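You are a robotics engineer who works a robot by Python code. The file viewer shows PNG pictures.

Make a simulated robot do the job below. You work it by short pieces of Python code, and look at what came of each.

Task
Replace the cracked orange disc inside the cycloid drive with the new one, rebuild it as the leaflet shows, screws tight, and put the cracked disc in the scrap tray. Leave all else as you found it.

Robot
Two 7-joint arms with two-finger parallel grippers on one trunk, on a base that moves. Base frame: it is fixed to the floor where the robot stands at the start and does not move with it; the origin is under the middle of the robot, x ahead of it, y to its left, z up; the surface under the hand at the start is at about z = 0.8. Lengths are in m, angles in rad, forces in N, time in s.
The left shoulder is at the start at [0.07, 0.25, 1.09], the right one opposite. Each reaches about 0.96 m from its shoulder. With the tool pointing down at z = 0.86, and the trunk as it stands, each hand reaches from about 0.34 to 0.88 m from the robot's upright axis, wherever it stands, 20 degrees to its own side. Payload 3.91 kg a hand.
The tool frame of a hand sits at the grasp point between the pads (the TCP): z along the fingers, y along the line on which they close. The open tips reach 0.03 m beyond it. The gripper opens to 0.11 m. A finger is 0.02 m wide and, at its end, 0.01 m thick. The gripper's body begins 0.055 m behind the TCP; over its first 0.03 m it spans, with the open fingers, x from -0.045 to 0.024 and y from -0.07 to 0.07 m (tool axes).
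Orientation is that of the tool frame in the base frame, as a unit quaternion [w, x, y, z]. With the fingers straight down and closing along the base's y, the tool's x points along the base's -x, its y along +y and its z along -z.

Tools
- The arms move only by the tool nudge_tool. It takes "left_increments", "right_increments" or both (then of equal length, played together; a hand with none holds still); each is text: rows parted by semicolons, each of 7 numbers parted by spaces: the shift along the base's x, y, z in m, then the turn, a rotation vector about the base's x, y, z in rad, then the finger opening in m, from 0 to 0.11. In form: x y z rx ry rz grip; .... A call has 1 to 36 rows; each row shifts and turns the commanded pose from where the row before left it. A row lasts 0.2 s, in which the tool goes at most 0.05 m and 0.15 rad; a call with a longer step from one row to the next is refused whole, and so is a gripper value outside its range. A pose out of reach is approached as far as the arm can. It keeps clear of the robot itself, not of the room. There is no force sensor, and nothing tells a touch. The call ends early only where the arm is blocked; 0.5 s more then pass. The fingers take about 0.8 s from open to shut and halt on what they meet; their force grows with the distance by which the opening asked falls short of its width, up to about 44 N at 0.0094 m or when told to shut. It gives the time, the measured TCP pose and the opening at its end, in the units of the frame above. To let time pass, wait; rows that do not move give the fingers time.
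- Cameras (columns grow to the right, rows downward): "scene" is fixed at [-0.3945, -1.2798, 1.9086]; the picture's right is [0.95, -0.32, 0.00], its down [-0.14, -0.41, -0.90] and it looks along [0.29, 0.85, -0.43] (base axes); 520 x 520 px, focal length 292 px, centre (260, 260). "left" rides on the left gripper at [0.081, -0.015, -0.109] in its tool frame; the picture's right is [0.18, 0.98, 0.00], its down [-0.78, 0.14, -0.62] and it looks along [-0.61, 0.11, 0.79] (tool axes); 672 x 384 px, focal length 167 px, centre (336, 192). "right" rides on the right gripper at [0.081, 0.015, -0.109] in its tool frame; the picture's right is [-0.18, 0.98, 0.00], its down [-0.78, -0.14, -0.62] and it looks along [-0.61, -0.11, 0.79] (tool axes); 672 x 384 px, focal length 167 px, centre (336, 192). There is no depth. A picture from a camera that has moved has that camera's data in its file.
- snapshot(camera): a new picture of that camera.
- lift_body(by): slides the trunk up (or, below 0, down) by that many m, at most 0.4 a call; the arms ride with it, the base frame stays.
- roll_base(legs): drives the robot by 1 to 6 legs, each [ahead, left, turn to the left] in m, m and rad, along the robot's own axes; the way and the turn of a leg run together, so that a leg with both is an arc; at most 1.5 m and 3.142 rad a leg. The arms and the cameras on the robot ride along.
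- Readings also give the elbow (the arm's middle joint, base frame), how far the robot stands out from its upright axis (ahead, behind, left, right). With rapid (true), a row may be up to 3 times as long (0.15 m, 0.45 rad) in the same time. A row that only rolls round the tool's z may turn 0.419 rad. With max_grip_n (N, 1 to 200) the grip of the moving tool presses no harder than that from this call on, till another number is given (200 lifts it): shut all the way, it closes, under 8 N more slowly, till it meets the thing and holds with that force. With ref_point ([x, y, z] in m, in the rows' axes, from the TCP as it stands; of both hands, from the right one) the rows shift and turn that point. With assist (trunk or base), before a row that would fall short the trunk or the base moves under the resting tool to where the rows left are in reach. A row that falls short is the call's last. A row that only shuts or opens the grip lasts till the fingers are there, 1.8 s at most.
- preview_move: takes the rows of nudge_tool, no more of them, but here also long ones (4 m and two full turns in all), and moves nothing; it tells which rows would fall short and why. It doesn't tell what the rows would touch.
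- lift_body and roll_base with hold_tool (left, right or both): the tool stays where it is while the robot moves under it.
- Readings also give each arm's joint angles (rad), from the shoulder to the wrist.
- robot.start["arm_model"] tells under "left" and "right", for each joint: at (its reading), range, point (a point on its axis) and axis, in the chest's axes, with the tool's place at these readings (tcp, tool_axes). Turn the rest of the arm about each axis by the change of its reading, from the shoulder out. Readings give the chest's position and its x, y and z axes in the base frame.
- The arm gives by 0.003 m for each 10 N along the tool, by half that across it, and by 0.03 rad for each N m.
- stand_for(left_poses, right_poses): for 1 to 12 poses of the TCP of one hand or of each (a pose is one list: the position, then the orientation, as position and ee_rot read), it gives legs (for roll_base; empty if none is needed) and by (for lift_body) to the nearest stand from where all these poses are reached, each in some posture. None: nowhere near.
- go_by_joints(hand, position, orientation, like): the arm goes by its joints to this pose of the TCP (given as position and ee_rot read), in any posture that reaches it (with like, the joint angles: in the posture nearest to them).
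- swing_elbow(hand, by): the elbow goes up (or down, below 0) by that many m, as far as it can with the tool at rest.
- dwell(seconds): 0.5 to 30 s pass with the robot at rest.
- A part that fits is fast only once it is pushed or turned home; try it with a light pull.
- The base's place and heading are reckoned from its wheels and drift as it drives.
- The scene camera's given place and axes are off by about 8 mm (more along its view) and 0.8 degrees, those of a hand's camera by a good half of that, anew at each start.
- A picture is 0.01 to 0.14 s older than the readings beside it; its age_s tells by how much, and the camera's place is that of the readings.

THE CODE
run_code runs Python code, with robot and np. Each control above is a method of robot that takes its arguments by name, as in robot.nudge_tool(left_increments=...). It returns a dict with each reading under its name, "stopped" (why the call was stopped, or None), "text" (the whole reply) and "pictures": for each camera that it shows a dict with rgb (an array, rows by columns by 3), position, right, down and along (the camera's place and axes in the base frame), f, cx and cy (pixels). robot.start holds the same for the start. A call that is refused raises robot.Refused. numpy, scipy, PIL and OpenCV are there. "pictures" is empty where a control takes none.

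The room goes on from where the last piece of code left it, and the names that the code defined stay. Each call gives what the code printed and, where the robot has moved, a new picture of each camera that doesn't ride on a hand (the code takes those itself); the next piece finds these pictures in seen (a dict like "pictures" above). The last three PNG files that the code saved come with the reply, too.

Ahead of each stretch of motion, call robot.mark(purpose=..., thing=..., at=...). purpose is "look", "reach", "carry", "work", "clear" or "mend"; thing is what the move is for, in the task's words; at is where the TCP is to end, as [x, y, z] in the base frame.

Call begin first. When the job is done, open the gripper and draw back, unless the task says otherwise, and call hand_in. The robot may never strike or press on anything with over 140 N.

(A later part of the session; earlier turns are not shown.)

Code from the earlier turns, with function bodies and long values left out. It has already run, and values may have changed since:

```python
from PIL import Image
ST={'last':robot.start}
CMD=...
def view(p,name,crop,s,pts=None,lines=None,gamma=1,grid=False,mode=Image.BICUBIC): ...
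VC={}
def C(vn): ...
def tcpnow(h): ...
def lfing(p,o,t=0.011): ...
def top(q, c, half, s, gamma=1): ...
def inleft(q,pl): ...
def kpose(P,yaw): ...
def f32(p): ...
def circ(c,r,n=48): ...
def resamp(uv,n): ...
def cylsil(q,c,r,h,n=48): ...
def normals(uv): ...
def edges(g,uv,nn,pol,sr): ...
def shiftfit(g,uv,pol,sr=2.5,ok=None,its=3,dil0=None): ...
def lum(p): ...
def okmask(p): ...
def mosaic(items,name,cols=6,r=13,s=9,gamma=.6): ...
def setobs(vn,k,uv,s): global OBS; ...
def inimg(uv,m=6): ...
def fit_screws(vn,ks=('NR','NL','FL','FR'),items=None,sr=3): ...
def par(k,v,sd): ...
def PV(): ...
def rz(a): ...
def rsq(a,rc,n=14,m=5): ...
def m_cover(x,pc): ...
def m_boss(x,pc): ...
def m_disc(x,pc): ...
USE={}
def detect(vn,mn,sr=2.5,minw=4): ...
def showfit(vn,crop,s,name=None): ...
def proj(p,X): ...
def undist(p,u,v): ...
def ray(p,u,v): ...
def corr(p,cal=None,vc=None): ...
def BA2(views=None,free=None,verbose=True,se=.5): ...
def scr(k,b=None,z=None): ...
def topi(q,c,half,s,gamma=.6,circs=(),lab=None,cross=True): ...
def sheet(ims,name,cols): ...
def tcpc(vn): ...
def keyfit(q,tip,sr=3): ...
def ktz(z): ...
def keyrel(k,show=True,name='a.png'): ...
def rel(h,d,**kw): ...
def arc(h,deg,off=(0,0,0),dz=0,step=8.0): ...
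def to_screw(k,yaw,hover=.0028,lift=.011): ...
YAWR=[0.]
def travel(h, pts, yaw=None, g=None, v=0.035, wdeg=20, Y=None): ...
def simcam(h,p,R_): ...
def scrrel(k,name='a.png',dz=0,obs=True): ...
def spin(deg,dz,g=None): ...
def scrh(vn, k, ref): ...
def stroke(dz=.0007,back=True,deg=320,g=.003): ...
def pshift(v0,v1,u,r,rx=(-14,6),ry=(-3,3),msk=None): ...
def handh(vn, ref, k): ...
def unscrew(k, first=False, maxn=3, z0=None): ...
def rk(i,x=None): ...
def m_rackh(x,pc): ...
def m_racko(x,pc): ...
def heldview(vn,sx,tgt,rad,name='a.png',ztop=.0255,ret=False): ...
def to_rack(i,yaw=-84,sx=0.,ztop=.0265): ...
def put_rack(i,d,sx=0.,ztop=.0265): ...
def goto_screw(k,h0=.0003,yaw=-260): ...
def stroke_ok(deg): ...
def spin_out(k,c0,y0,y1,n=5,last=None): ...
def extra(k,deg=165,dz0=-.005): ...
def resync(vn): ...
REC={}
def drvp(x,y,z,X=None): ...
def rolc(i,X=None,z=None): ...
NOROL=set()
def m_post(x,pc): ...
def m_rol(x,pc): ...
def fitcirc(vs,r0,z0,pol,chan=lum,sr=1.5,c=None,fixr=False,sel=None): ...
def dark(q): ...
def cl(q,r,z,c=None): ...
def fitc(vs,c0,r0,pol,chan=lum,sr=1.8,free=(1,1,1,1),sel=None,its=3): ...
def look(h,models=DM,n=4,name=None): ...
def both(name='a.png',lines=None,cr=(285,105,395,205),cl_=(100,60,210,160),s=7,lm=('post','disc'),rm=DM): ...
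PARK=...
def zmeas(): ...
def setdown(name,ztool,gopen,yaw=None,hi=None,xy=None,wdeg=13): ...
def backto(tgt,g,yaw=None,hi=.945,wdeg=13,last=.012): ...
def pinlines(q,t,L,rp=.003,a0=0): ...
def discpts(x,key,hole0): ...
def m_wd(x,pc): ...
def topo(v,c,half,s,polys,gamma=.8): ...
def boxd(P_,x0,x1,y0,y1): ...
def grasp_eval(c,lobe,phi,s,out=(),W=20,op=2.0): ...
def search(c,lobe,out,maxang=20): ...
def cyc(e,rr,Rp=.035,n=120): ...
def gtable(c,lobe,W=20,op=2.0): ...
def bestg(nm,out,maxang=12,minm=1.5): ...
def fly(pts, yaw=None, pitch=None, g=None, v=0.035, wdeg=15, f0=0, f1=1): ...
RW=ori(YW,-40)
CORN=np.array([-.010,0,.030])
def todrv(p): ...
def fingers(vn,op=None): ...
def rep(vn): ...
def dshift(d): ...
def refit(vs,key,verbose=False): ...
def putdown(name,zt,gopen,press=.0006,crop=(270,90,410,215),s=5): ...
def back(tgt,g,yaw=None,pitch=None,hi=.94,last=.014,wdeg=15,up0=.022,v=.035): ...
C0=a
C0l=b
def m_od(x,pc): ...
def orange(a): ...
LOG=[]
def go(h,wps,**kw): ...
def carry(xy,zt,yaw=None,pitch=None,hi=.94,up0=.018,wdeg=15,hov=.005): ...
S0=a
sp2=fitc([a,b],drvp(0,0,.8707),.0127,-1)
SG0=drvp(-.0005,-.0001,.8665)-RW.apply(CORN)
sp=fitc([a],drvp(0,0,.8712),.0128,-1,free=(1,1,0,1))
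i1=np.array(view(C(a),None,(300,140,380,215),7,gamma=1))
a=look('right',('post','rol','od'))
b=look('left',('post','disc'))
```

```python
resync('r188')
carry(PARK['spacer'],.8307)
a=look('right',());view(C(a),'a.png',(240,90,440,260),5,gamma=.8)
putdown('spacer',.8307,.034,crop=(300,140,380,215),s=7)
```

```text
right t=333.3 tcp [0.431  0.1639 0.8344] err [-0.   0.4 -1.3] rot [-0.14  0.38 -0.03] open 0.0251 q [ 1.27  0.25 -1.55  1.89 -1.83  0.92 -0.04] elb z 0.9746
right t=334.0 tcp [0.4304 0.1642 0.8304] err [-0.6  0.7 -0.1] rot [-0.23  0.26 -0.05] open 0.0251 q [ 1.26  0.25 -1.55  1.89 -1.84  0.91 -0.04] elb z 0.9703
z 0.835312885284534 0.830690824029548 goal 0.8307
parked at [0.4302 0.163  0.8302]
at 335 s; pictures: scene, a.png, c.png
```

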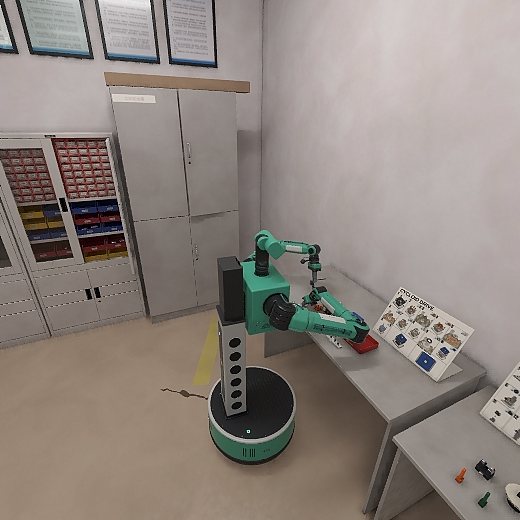

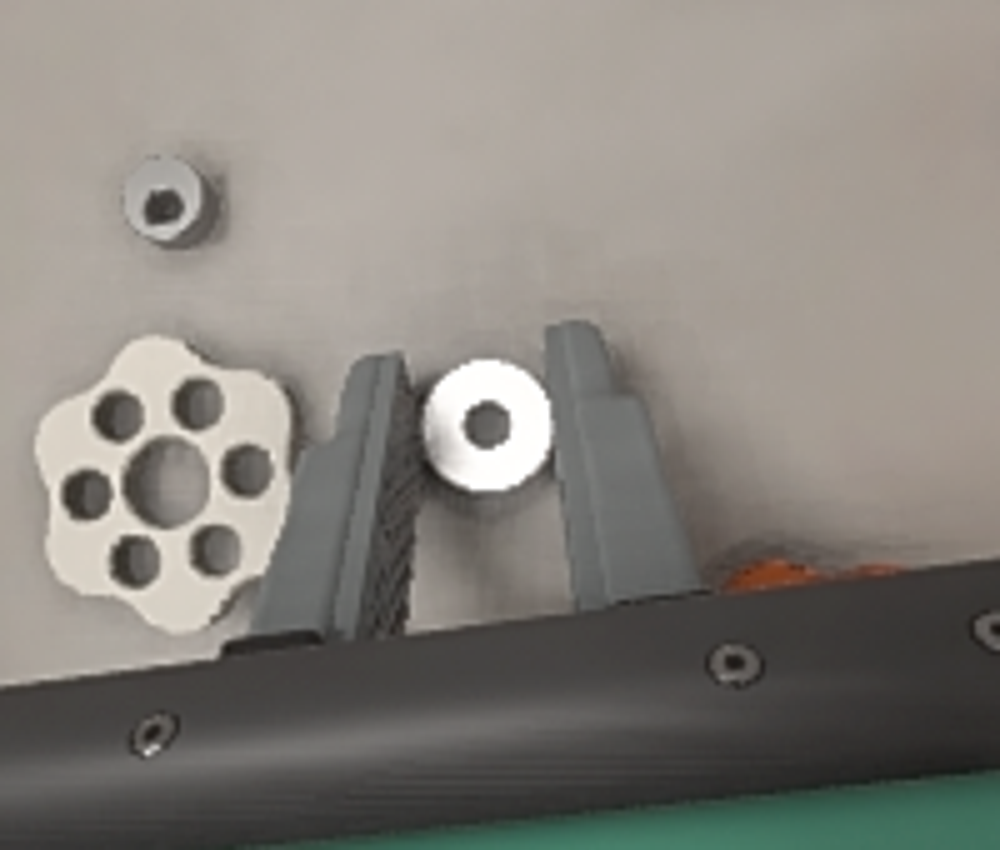

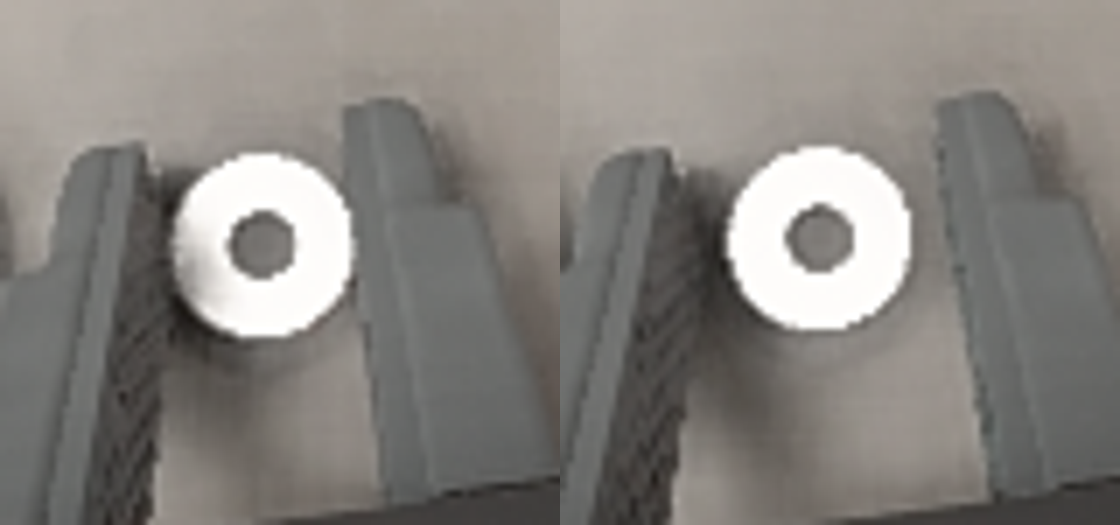

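```python
def offs(h='right'):
    cum=np.zeros(3);out=[]
    for l in LOG:
        if l['h']!=h: continue
        cum=cum+l['d'];out.append((l,cum.copy()))
    o0=out[0][0]['read']-out[0][1]
    for l,c in out:
        vn='r%d'%(l['nv']+1);tt=tcpc(vn)[0]-c-o0 if vn in VC and USE.get(vn) else np.full(3,np.nan)
        print(l['n'],np.round(l['d']*1e3,1),'read',np.round((l['read']-c-o0)*1e3,1),'cam',np.round((l['cam']-c-o0)*1e3,1),'fit',np.round(tt*1e3,1))
offs()
```

```text
15 [-152.5  244.8  -77.5] read [0. 0. 0.] cam [-2.2  1.7 -0.6] fit [nan nan nan]
3 [ 0.   0.  -5.6] read [-1.5  1.7  0.7] cam [-0.5  2.1  1.1] fit [nan nan nan]
1 [0. 0. 0.] read [-1.5  1.6  0.5] cam [-0.6  2.1  0.8] fit [nan nan nan]
14 [ 153.2 -248.1   81.9] read [-1.5  0.2  0.5] cam [-1.5  1.2  0.6] fit [-0.5  1.2  0.9]
3 [ -1.   -0.5 -18.5] read [-1.9  1.6 -0.6] cam [-1.7  1.3 -0.2] fit [-1.4  1.7  0.6]
3 [ 1.3 -0.2  0.3] read [-2.1  0.6  2.3] cam [-1.6  1.   1.5] fit [-1.1  1.1  1.3]
4 [ 0.  0. 18.] read [-1.8  0.8  0.5] cam [-1.6  2.5 -0. ] fit [-1.   1.7  0.7]
13 [-88.  196.3 -78.2] read [-1.   0.9  1.2] cam [-1.   2.2 -0.6] fit [nan nan nan]
3 [ 0.   0.  -5.2] read [-0.5  1.2  1.2] cam [-1.6  2.5  0.6] fit [nan nan nan]
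1 [0. 0. 0.] read [-2.3  1.6  0.9] cam [-1.3  0.9 -0.2] fit [nan nan nan]
at 335 s; pictures: none, as the robot has not moved
```

```python
def cum(h='right'): return sum((l['d'] for l in LOG if l['h']==h),np.zeros(3))
OFFS=[]
def sync2(vn,reset=False,k=5,verbose=True):
    if reset: OFFS.clear()
    o=tcpc(vn)[0]-cum();OFFS.append(o);m=np.mean(OFFS[-k:],0);CMD['right']['p']=cum()+m
    if verbose: print('offset now-mean',np.round((o-m)*1e3,2),'n',len(OFFS))
def rep2(vn):
    t,Rt=tcpc(vn);M=rz(-PV()['drv'][2]);yv=M@Rt.apply([0,1,0]);tip=todrv(t+Rt.apply([0,0,.03]))*1e3
    print(vn,'tips(drv)',np.round(tip,2),'yaw',round(np.degrees(np.arctan2(yv[1],yv[0])),2),'z axis lean',np.round(np.degrees((M@Rt.apply([0,0,1]))[:2]),2),'vc',np.round(VC.get(vn,np.zeros(6))[:3]*1e3,1));return tip
RP={1:np.array([.02737,-.02182]),6:np.array([-.02737,-.02182])}
def rolg(i): return drvp(RP[i][0],RP[i][1]+.004,.8995)
robot.mark(purpose='reach',thing='brass roller',at=list(rolg(6)))
back(rolg(6)+[0,0,.019],.017,pitch=0,hi=.945)
a=look('right',('post','rol','od'));b=look('left',('post','disc'));rep2(a);R0=a;sync2(a,True)
view(C(a),'a.png',(270,70,430,215),7,gamma=.8,lines=[proj(C(a),f_) for f_ in fingers(a)])
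view(C(b),'b.png',(110,50,210,150),9,gamma=.7)
Image.fromarray(topo('rz1',np.array([.53,-.1,.8003]),.12,4000,[np.array([.555,-.103,0])+circ([0,0,0],.006,20),np.array([.495,-.108,0])+circ([0,0,0],.006,20)])).save('c.png')
```

```text
right t=337.2 tcp [ 0.4926 -0.0425  0.9191] err [ 0.6 -0.6  0.6] rot [-0.21  0.04 -0.27] open 0.0168 q [ 1.64  0.46 -1.59  1.94 -1.51  1.56 -0.18] elb z 1.114
r193 tips(drv) [-26.53 -19.22 889.69] yaw -0.25 z axis lean [-0.05 -0.22] vc [ 0.3 -0.6  0.6]
offset now-mean [0. 0. 0.] n 1
at 337 s; pictures: scene, a.png, b.png, c.png
```

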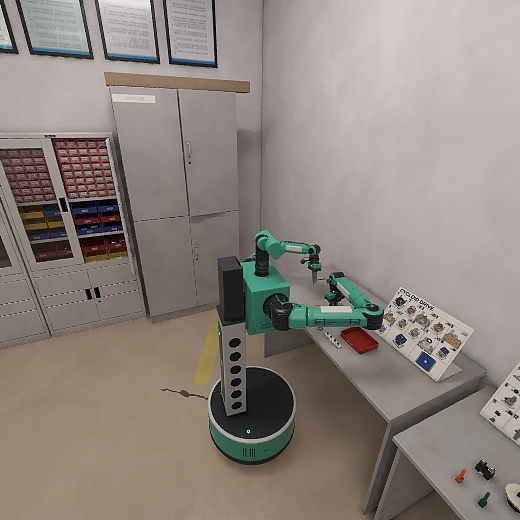

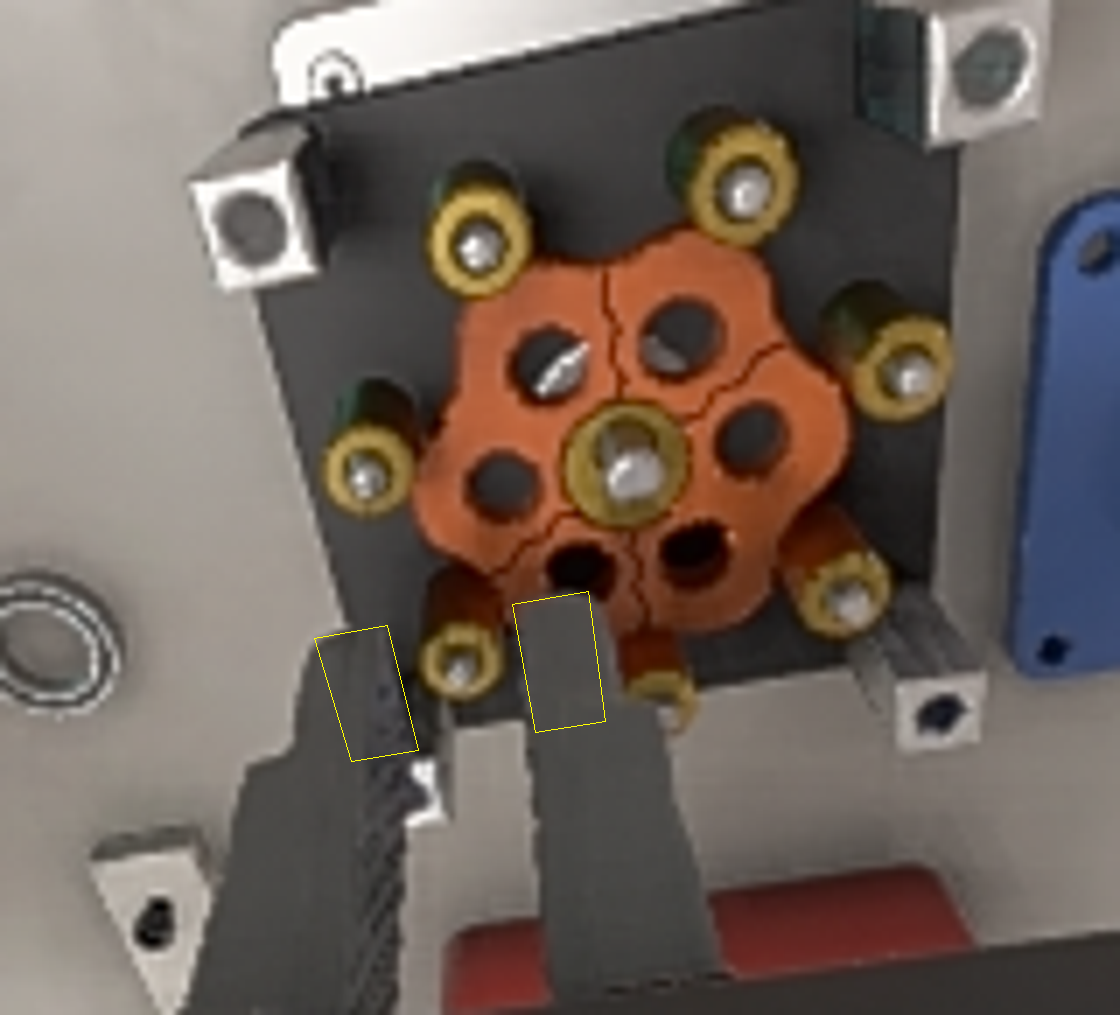

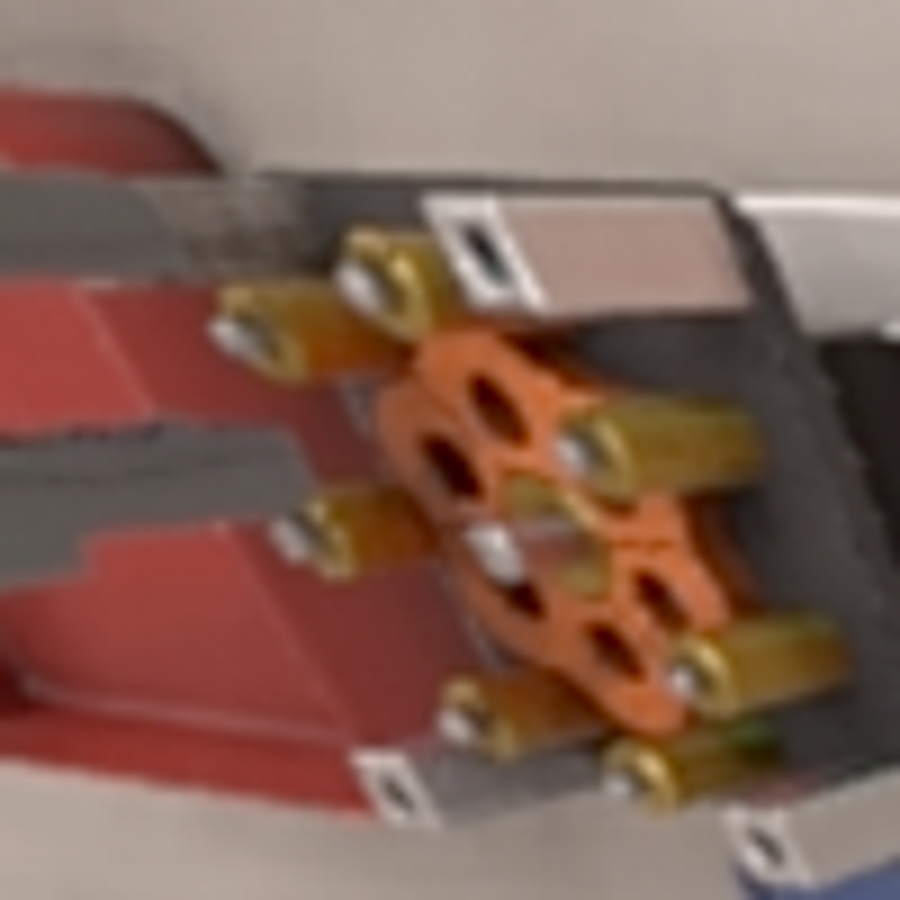

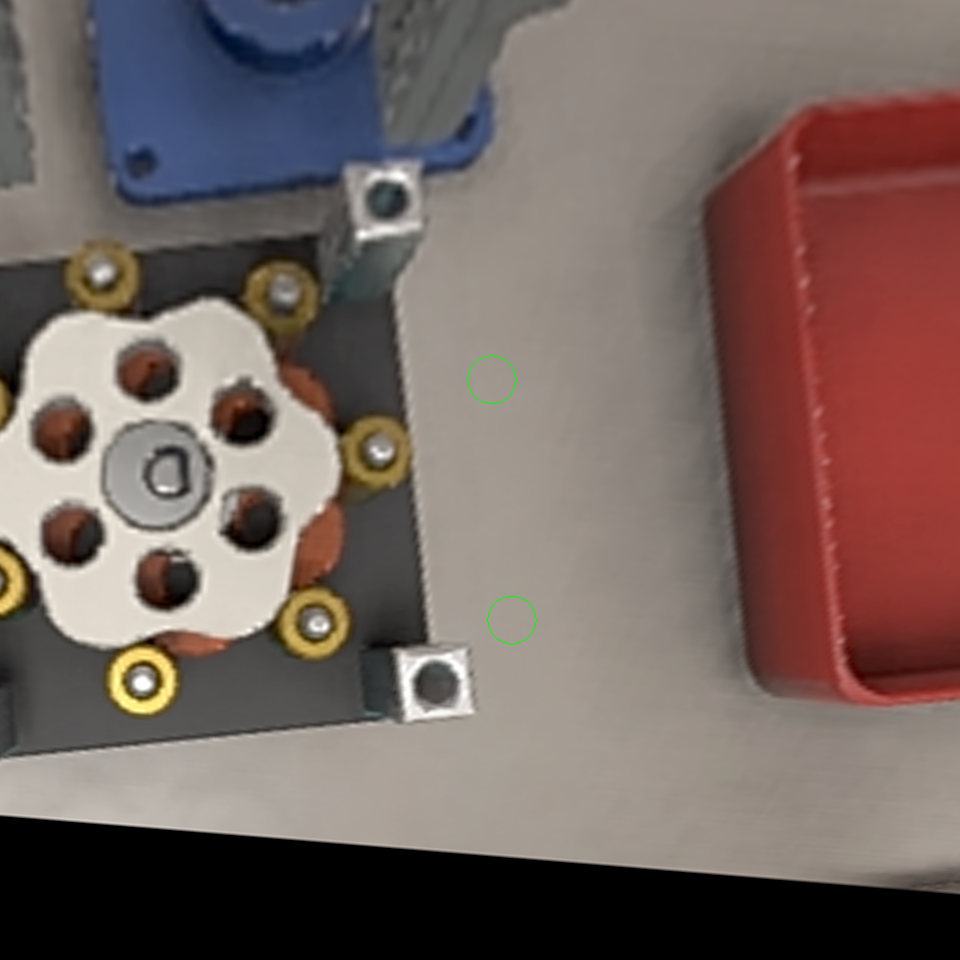

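```python
go('right',[dict(p=rolg(6)+[0,0,.012],n=1),dict(p=rolg(6),n=2)])
a=look('right',('post','rol','od'));tip=rep2(a);sync2(a)
rl=fitc([a],rolc(6),.006,-1,free=(1,1,0,0));print('roller',np.round(todrv(rl[:3])*1e3,2))
view(C(a),'a.png',(270,70,430,215),7,gamma=.8,lines=[proj(C(a),f_) for f_ in fingers(a)])
```

```text
right t=338.2 tcp [ 0.4907 -0.0406  0.8995] err [-1.3  1.2 -0. ] rot [-0.14 -0.02 -0.26] open 0.0168 q [ 1.61  0.46 -1.61  1.95 -1.54  1.54 -0.18] elb z 1.1037
r195 tips(drv) [-27.67 -16.92 869.96] yaw -0.23 z axis lean [ 0.02 -0.16] vc [ 0.9 -0.3  0.4]
offset now-mean [-0.2   0.47  0.23] n 2
roller [-27.4  -22.14 879.29]
at 338 s; pictures: scene, a.png
```

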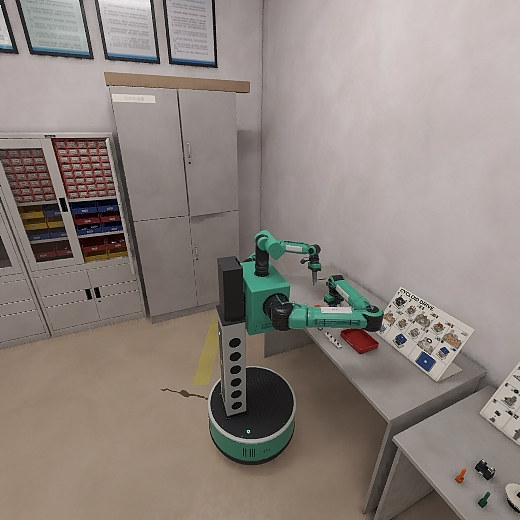

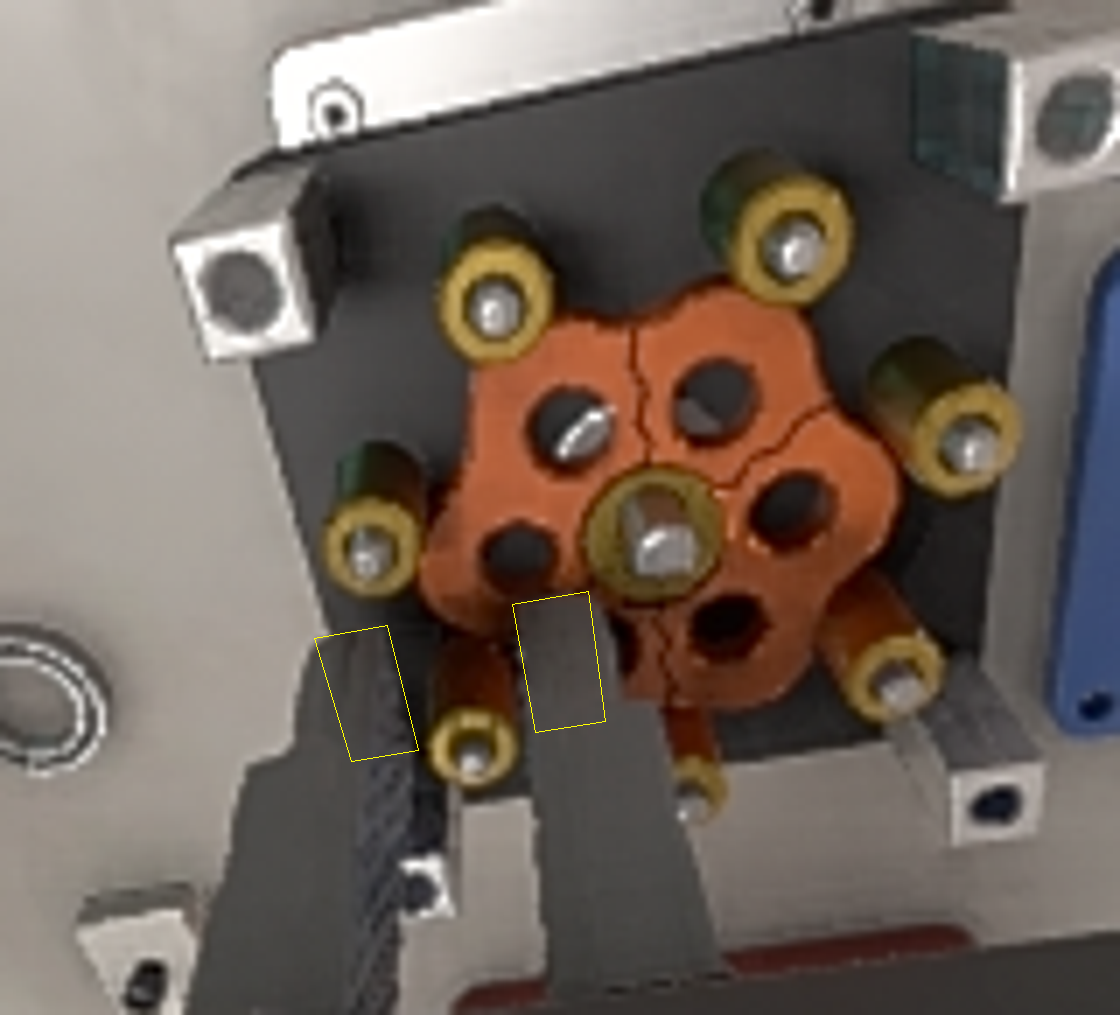

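```python
go('right',[dict(g=.0065,n=1),dict(n=1)])
NOROL.add(6)
a=look('right',('post','rol','od'));b=look('left',('post','disc'));rep2(a);sync2(a)
REC['rol6']=dict(seat=(a,b),cmd=CMD['right']['p'].copy(),yaw=YAWR[0])
i1=np.array(view(C(a),None,(300,135,380,215),7,gamma=.8))
PARK['rol6']=np.array([.500,-.123]);PARK['rol1']=np.array([.556,-.117])
robot.mark(purpose='carry',thing='brass roller',at=[*PARK['rol6'],.843])
go('right',[rel('right',[0,0,6],n=1),rel('right',[0,0,33],n=3)])
a=look('right',('post','rol','od'));b=look('left',('post','disc'));rep2(a);sync2(a)
REC['rol6']['up']=[(33,a,b)]
sheet([i1,np.array(view(C(a),None,(300,135,380,215),7,gamma=.8))],'a.png',2)
view(C(b),'b.png',(90,50,190,150),10,gamma=.7)
```

```text
right t=339.0 tcp [ 0.4906 -0.0405  0.8996] err [-1.2  0.9 -0.1] rot [-0.2   0.   -0.26] open 0.011 q [ 1.61  0.46 -1.61  1.95 -1.54  1.54 -0.18] elb z 1.1042
r196 tips(drv) [-27.82 -16.87 870.21] yaw -0.22 z axis lean [-0.01 -0.21] vc [ 0.8 -0.3  0.6]
offset now-mean [-0.23  0.36  0.32] n 3
right t=340.3 tcp [ 0.4916 -0.04    0.9322] err [-0.1  1.2 -0.7] rot [-0.06  0.09 -0.24] open 0.011 q [ 1.66  0.46 -1.58  1.94 -1.49  1.57 -0.18] elb z 1.1261
r198 tips(drv) [-27.7  -16.97 902.61] yaw -0.23 z axis lean [-0.09 -0.07] vc [ 0.  -1.   0.4]
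offset now-mean [-0.04  0.15 -0.21] n 4
at 340 s; pictures: scene, a.png, b.png
```

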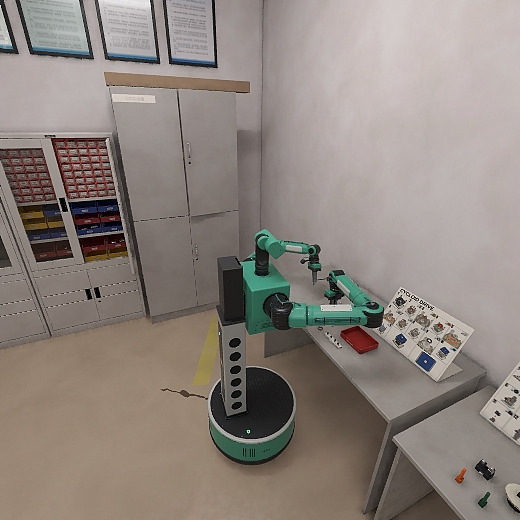

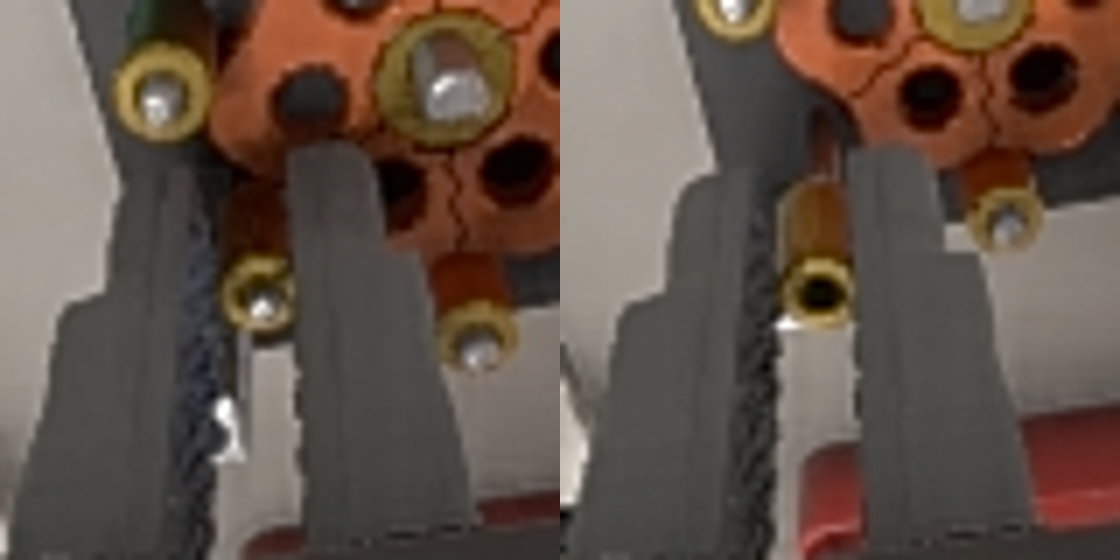

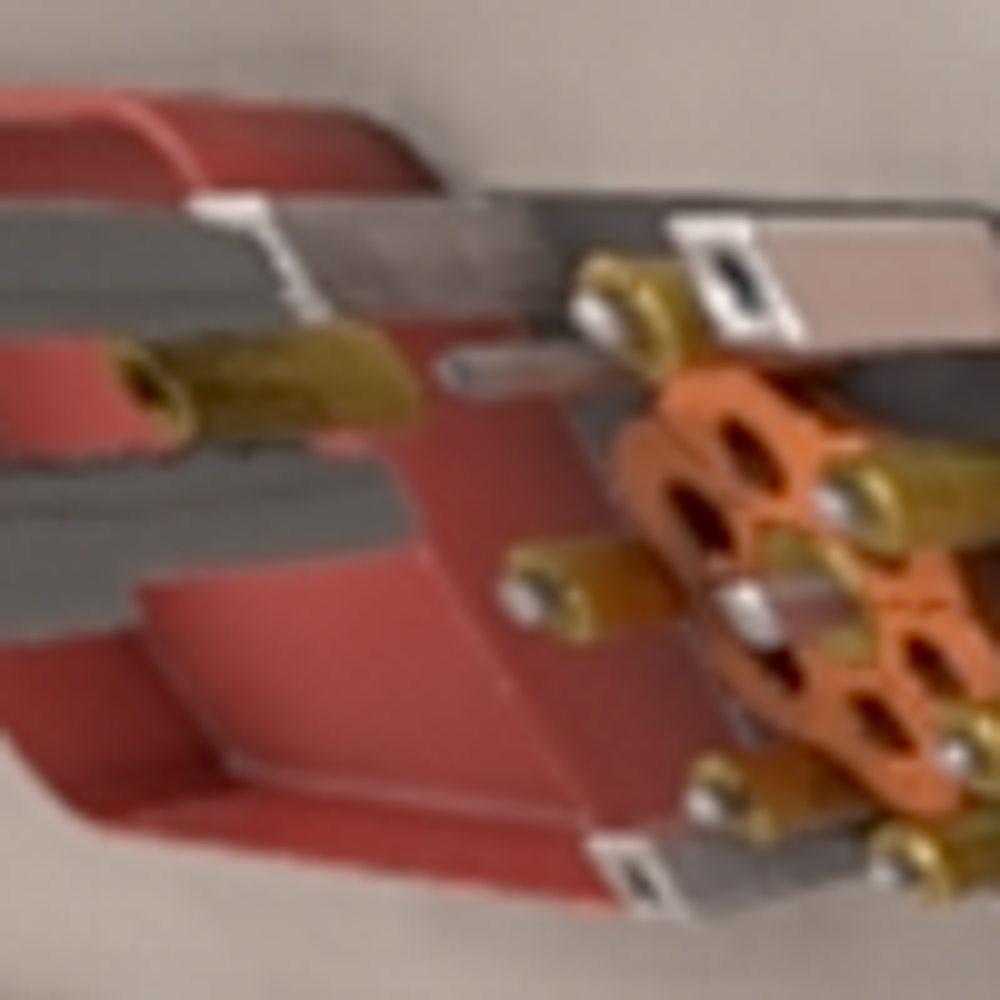

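```python
q=C(b);ims=[]
for Lr in(.020,.022,.024,.026):
    zt_=.8793+.0324;ls=[proj(q,drvp(-.0274,-.0220,z)+circ([0,0,0],.006,30)) for z in(zt_,zt_-Lr)]+[proj(q,drvp(-.0274,-.0218,z)+circ([0,0,0],.003,30)) for z in(.880,.872)]
    ims.append(np.array(view(q,None,(95,72,155,102),10,gamma=.7,lines=ls)))
sheet(ims,'a.png',2)
```

```text
at 340 s; pictures: a.png
```

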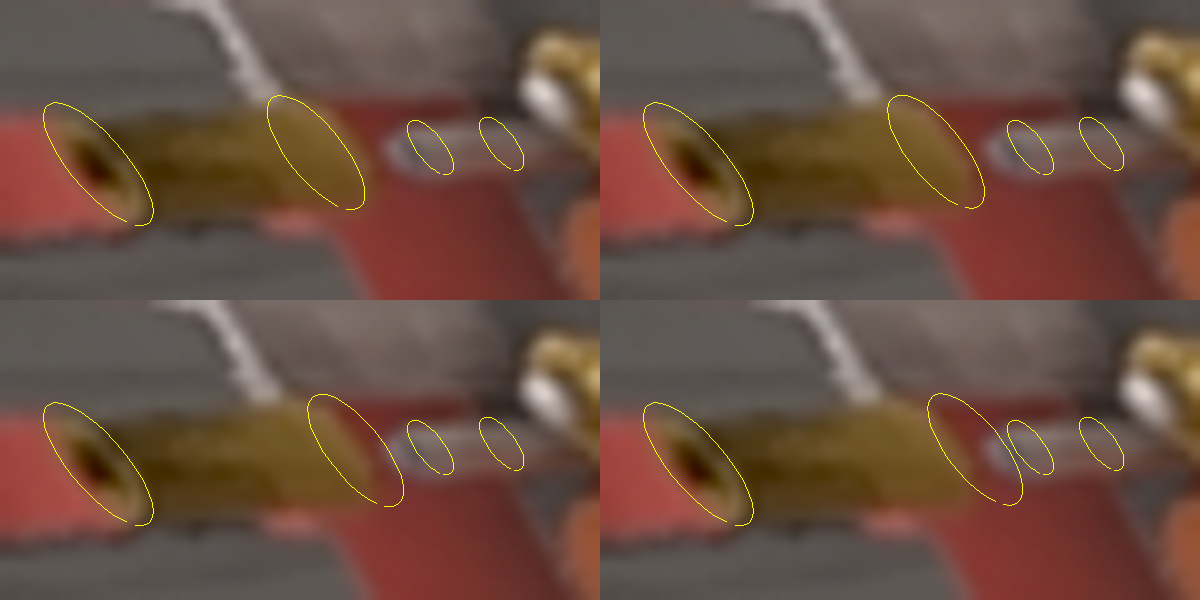

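```python
def shortcarry(xy,zt,hi=.941,hov=.004):
    p0=CMD['right']['p'].copy();xy=np.array(xy)
    wp=fly([np.r_[p0[:2]*.85+xy*.15,hi],np.r_[p0[:2]*.25+xy*.75,hi-.003],np.r_[xy,hi-.025],np.r_[xy,zt+.02]],v=.03)+[dict(p=np.r_[xy,zt+hov],n=2)]
    go('right',wp,rapid=True)
shortcarry(PARK['rol6'],.8423)
a=look('right',());view(C(a),'a.png',(240,60,440,240),5,gamma=.8)
putdown('rol6',.8423,.019,crop=(300,135,380,215),s=7)
```

```text
right t=342.2 tcp [ 0.4992 -0.1222  0.8453] err [-0.8  0.8 -1. ] rot [-0.08  0.09 -0.21] open 0.011 q [ 1.51  0.66 -1.67  2.   -1.67  1.47 -0.31] elb z 1.0787
right t=343.0 tcp [ 0.4985 -0.1221  0.8432] err [-1.5  0.9  0.5] rot [-0.11  0.1  -0.33] open 0.011 q [ 1.51  0.66 -1.67  2.   -1.68  1.46 -0.31] elb z 1.0785
z 0.8453126864253804 0.8428817144172155 goal 0.8423
parked at [ 0.4996 -0.1217  0.842 ]
at 344 s; pictures: scene, a.png, c.png
```

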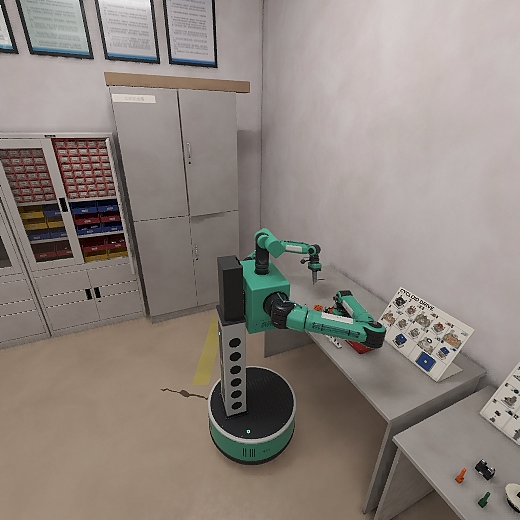

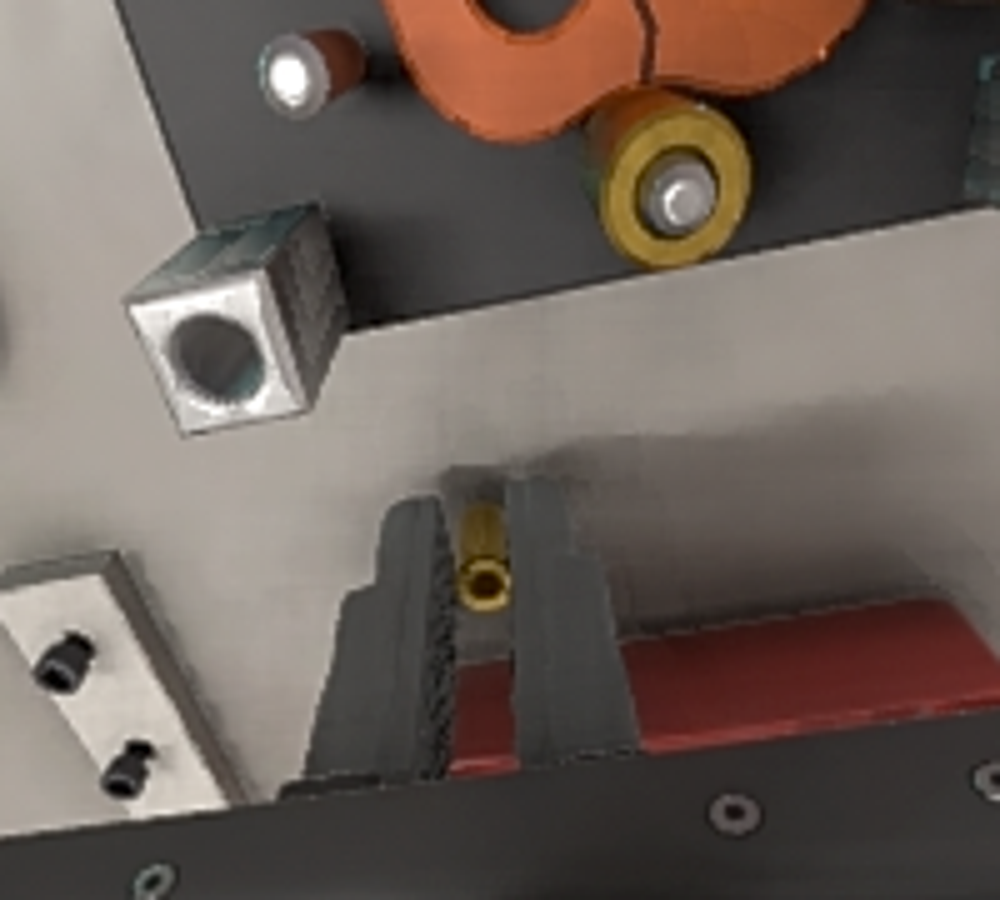

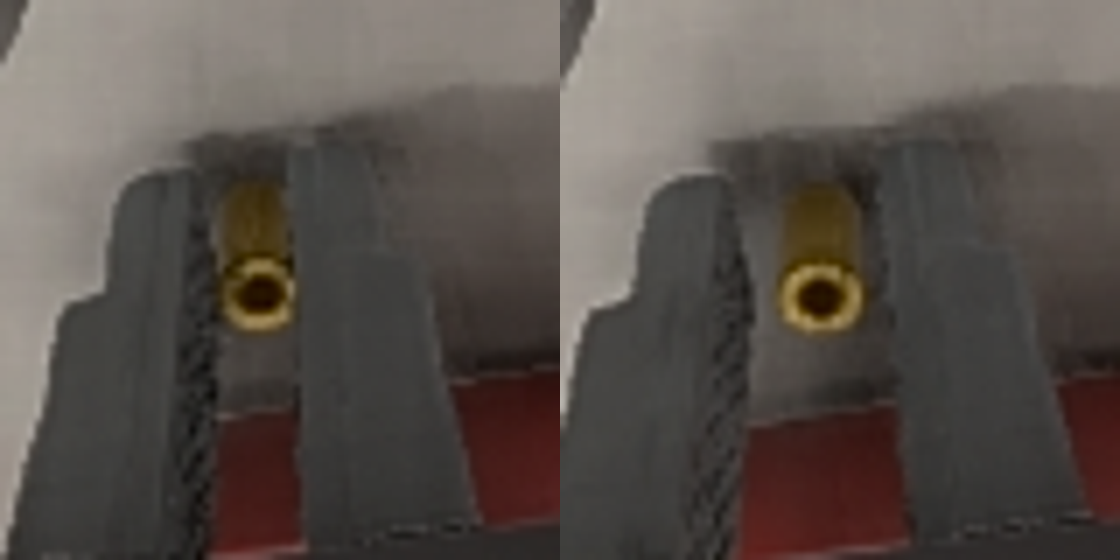

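```python
def usemean(k=5): CMD['right']['p']=cum()+np.mean(OFFS[-k:],0)
def shortback(tgt,g,hi=.928,last=.022,yaw=None,pitch=None,end=True):
    p0=CMD['right']['p'].copy();up=p0+[0,0,.022];CMD['right']['p']=up
    wp=[dict(p=up,n=1)]+fly([np.r_[p0[:2]*.95+tgt[:2]*.05,hi-.018],np.r_[p0[:2]*.7+tgt[:2]*.3,hi],np.r_[p0[:2]*.1+tgt[:2]*.9,hi],tgt+[0,0,last]],g=g,v=.03,yaw=yaw,pitch=pitch)
    if end: wp+=[dict(p=tgt+[0,0,.012],n=1),dict(p=tgt,n=2)]
    CMD['right']['p']=p0;go('right',wp,rapid=True)
usemean();robot.mark(purpose='reach',thing='brass roller',at=list(rolg(1)))
shortback(rolg(1),.019,end=False,last=.019)
a=look('right',('post','rol','od'));tip=rep2(a);sync2(a)
assert abs(tip[0]-27.4)<2 and abs(tip[1]+17.8)<2.5
go('right',[dict(p=rolg(1)+[0,0,.012],n=1),dict(p=rolg(1),n=2)])
a=look('right',('post','rol','od'));tip=rep2(a);sync2(a)
rl=fitc([a],rolc(1),.006,-1,free=(1,1,0,0));print('roller',np.round(todrv(rl[:3])*1e3,2))
view(C(a),'a.png',(230,70,390,215),7,gamma=.8,lines=[proj(C(a),f_) for f_ in fingers(a)])
```

```text
right t=345.3 tcp [ 0.5466 -0.0362  0.9179] err [ 0.1  0.2 -0.6] rot [-0.2   0.1  -0.24] open 0.0191 q [ 1.63  0.42 -1.59  1.77 -1.52  1.57 -0.31] elb z 1.1102
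r203 tips(drv) [ 27.7  -17.49 887.56] yaw -0.22 z axis lean [-0.11 -0.2 ] vc [ 0.2  0.3 -0.4]
offset now-mean [ 0.28  0.38 -0.76] n 5
right t=346.4 tcp [ 0.5469 -0.0362  0.8994] err [ 0.4  0.2 -0.1] rot [-0.17  0.11 -0.25] open 0.0191 q [ 1.6   0.42 -1.6   1.77 -1.55  1.55 -0.31] elb z 1.1013
r204 tips(drv) [ 28.   -18.07 868.86] yaw -0.25 z axis lean [-0.11 -0.17] vc [ 0.3 -0.3 -0.5]
offset now-mean [ 0.61 -0.23 -0.54] n 6
roller [ 27.86 -22.11 879.29]
at 346 s; pictures: scene, a.png
```

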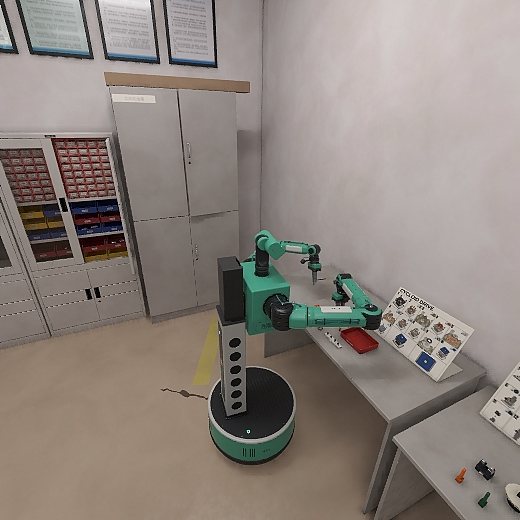

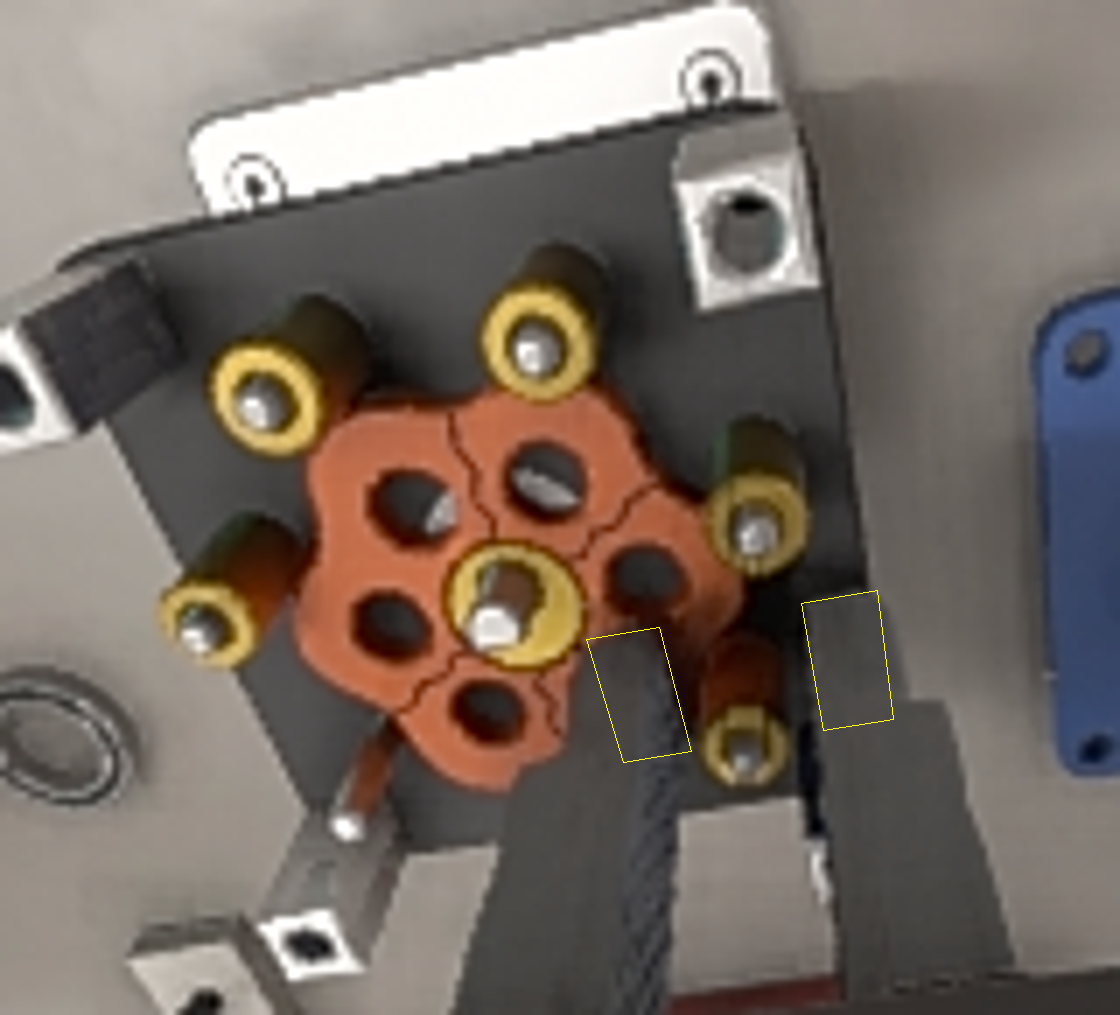

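```python
go('right',[rel('right',dshift([-.2,0,.3]),g=.0065,n=1),dict(n=3)])
NOROL.add(1)
a=look('right',('post','rol','od'));b=look('left',('post','disc'));rep2(a);sync2(a)
REC['rol1']=dict(seat=(a,b),cmd=CMD['right']['p'].copy(),yaw=YAWR[0])
i1=np.array(view(C(a),None,(300,135,380,215),7,gamma=.8))
assert .009<ST['move']['right_opening']<.013
robot.mark(purpose='carry',thing='brass roller',at=[*PARK['rol1'],.843])
go('right',[rel('right',[0,0,6],n=1),rel('right',[0,0,33],n=3)])
a=look('right',('post','rol','od'));b=look('left',('post','disc'));rep2(a);sync2(a)
REC['rol1']['up']=[(33,a,b)]
sheet([i1,np.array(view(C(a),None,(300,135,380,215),7,gamma=.8))],'a.png',2)
view(C(b),'b.png',(90,70,190,170),10,gamma=.7)
```

```text
right t=347.5 tcp [ 0.5468 -0.0354  0.8994] err [ 0.4  0.8 -0.3] rot [ 0.18  0.01 -0.22] open 0.0109 q [ 1.6   0.42 -1.6   1.78 -1.55  1.54 -0.31] elb z 1.0992
r205 tips(drv) [ 27.78 -17.53 869.2 ] yaw -0.21 z axis lean [0.02 0.18] vc [ 0.  -0.7 -0.2]
offset now-mean [ 0.34  0.1  -0.31] n 7
right t=348.8 tcp [ 0.545  -0.0361  0.9312] err [-1.5  0.1 -1.4] rot [ 0.25  0.08 -0.24] open 0.0109 q [ 1.64  0.42 -1.57  1.78 -1.5   1.58 -0.31] elb z 1.1131
r207 tips(drv) [ 26.62 -18.08 902.47] yaw -0.23 z axis lean [-0.04  0.23] vc [ 0.7 -0.7  1.3]
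offset now-mean [-0.68 -0.47  0.13] n 8
at 349 s; pictures: scene, a.png, b.png
```

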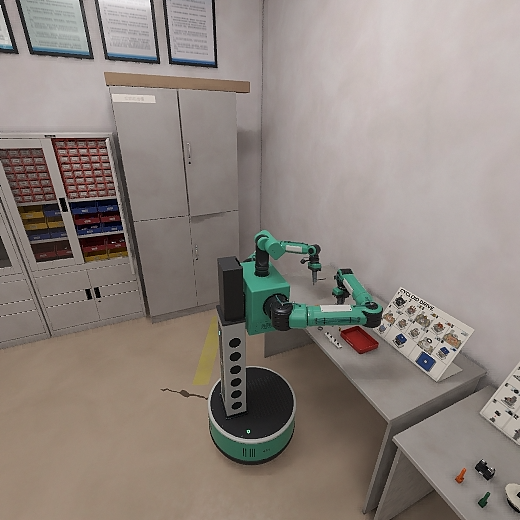

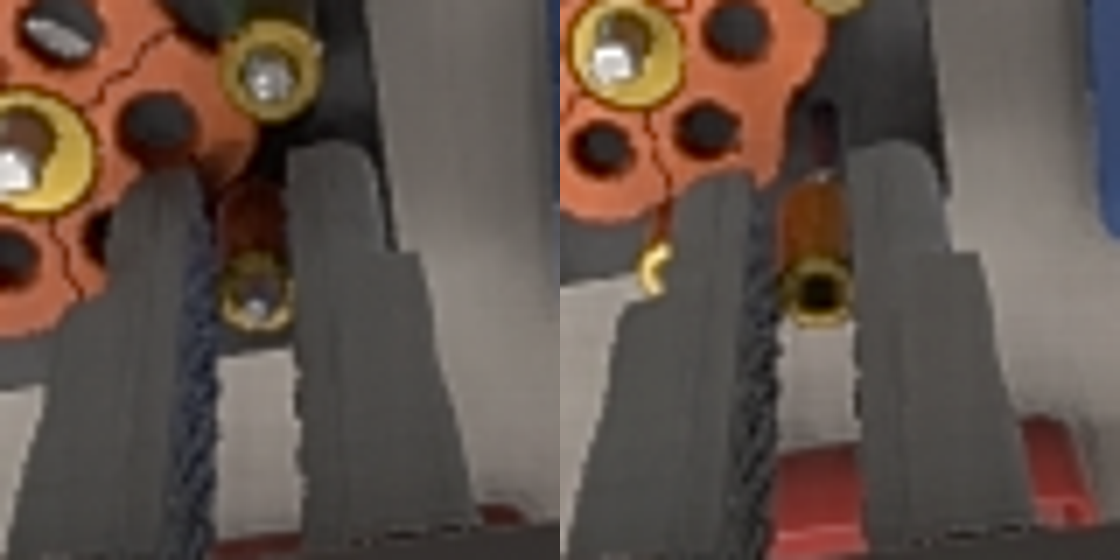

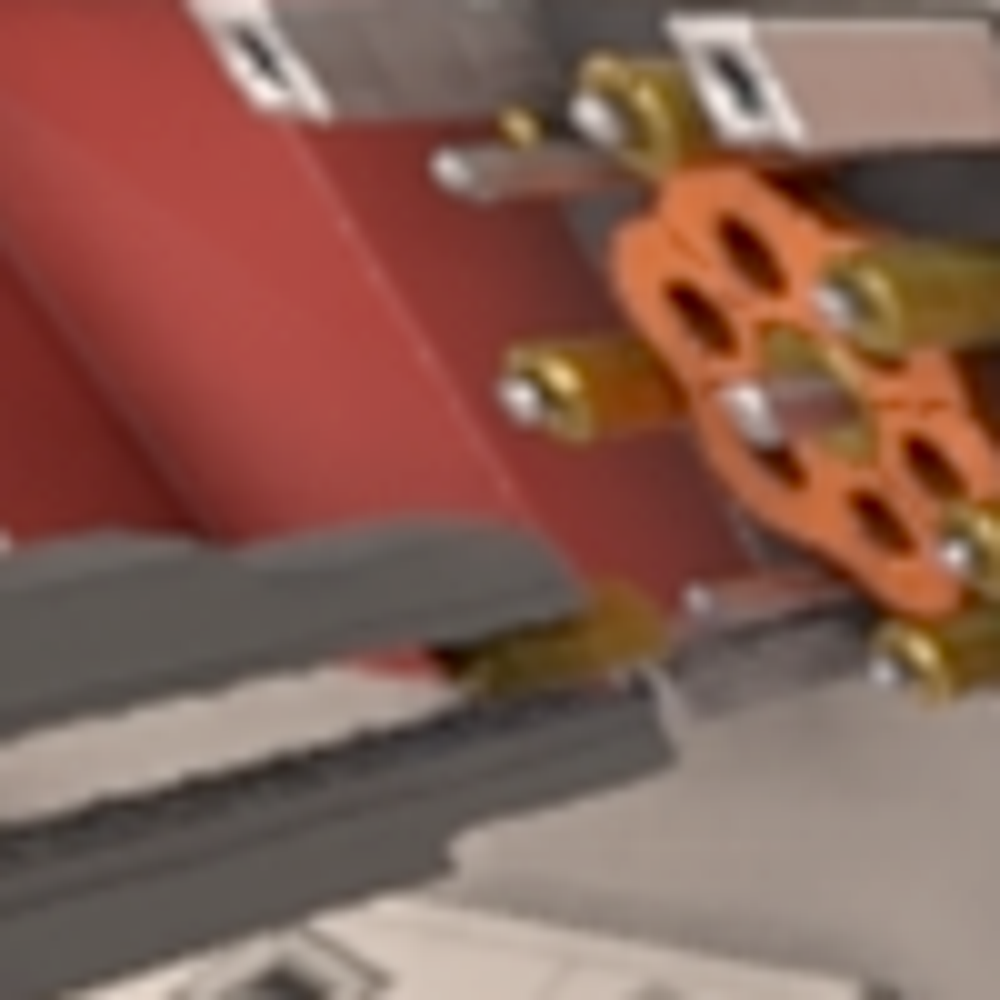

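```python
shortcarry(PARK['rol1'],.8415)
putdown('rol1',.8415,.019,crop=(300,135,380,215),s=7)
usemean()
OG=drvp(.0001,-.0096,.8600+.030)
robot.mark(purpose='reach',thing='cracked orange disc',at=list(OG))
p0=CMD['right']['p'].copy();up=p0+[0,0,.022];CMD['right']['p']=up;hi=.928
wp=[dict(p=up,n=1)]+fly([np.r_[p0[:2]*.95+OG[:2]*.05,hi-.018],np.r_[p0[:2]*.7+OG[:2]*.3,hi],np.r_[p0[:2]*.1+OG[:2]*.9,hi],OG+[0,0,.032]],g=.068,v=.03)+[dict(p=OG+[0,0,.025],n=1)]
CMD['right']['p']=p0;go('right',wp,rapid=True)
a=look('right',('post','rol','od'));b=look('left',('post','disc'));tip=rep2(a);sync2(a);OD0=a
view(C(a),'a.png',(255,70,415,215),7,gamma=.8,lines=[proj(C(a),f_) for f_ in fingers(a)])
BA2(views=[R0,'r195','r203','r204','r207',a,C0,C0l],free=['od'],verbose=False);X=PV();print('od',todrv([*X['od'][:2],X['od'][3]])*1e3,np.degrees(X['od'][2]-X['drv'][2]))
```

```text
right t=350.5 tcp [ 0.5555 -0.1168  0.8473] err [-0.5  0.2  1.8] rot [-0.    0.14 -0.17] open 0.0109 q [ 1.55  0.6  -1.66  1.83 -1.61  1.47 -0.43] elb z 1.0752
right t=351.2 tcp [ 0.5551 -0.1166  0.8409] err [-0.9  0.4  1.6] rot [-0.03 -0.03 -0.11] open 0.0109 q [ 1.54  0.6  -1.67  1.83 -1.62  1.47 -0.43] elb z 1.075
z 0.8471102373451562 0.8405694283528091 goal 0.8415
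parked at [ 0.556  -0.1175  0.8387]
right t=353.6 tcp [ 0.5161 -0.029   0.9155] err [-2.5  1.9  0.5] rot [-0.2   0.27 -0.23] open 0.0679 q [ 1.62  0.42 -1.59  1.86 -1.52  1.56 -0.23] elb z 1.1106
r211 tips(drv) [ -1.68  -9.54 885.86] yaw -0.21 z axis lean [-0.28 -0.19] vc [ 0.8 -1.9  0.3]
offset now-mean [-1.37  0.    0.78] n 9
od [ -0.1035  -2.8864 865.443 ] 0.04334116450142474
at 354 s; pictures: scene, c.png, a.png
```

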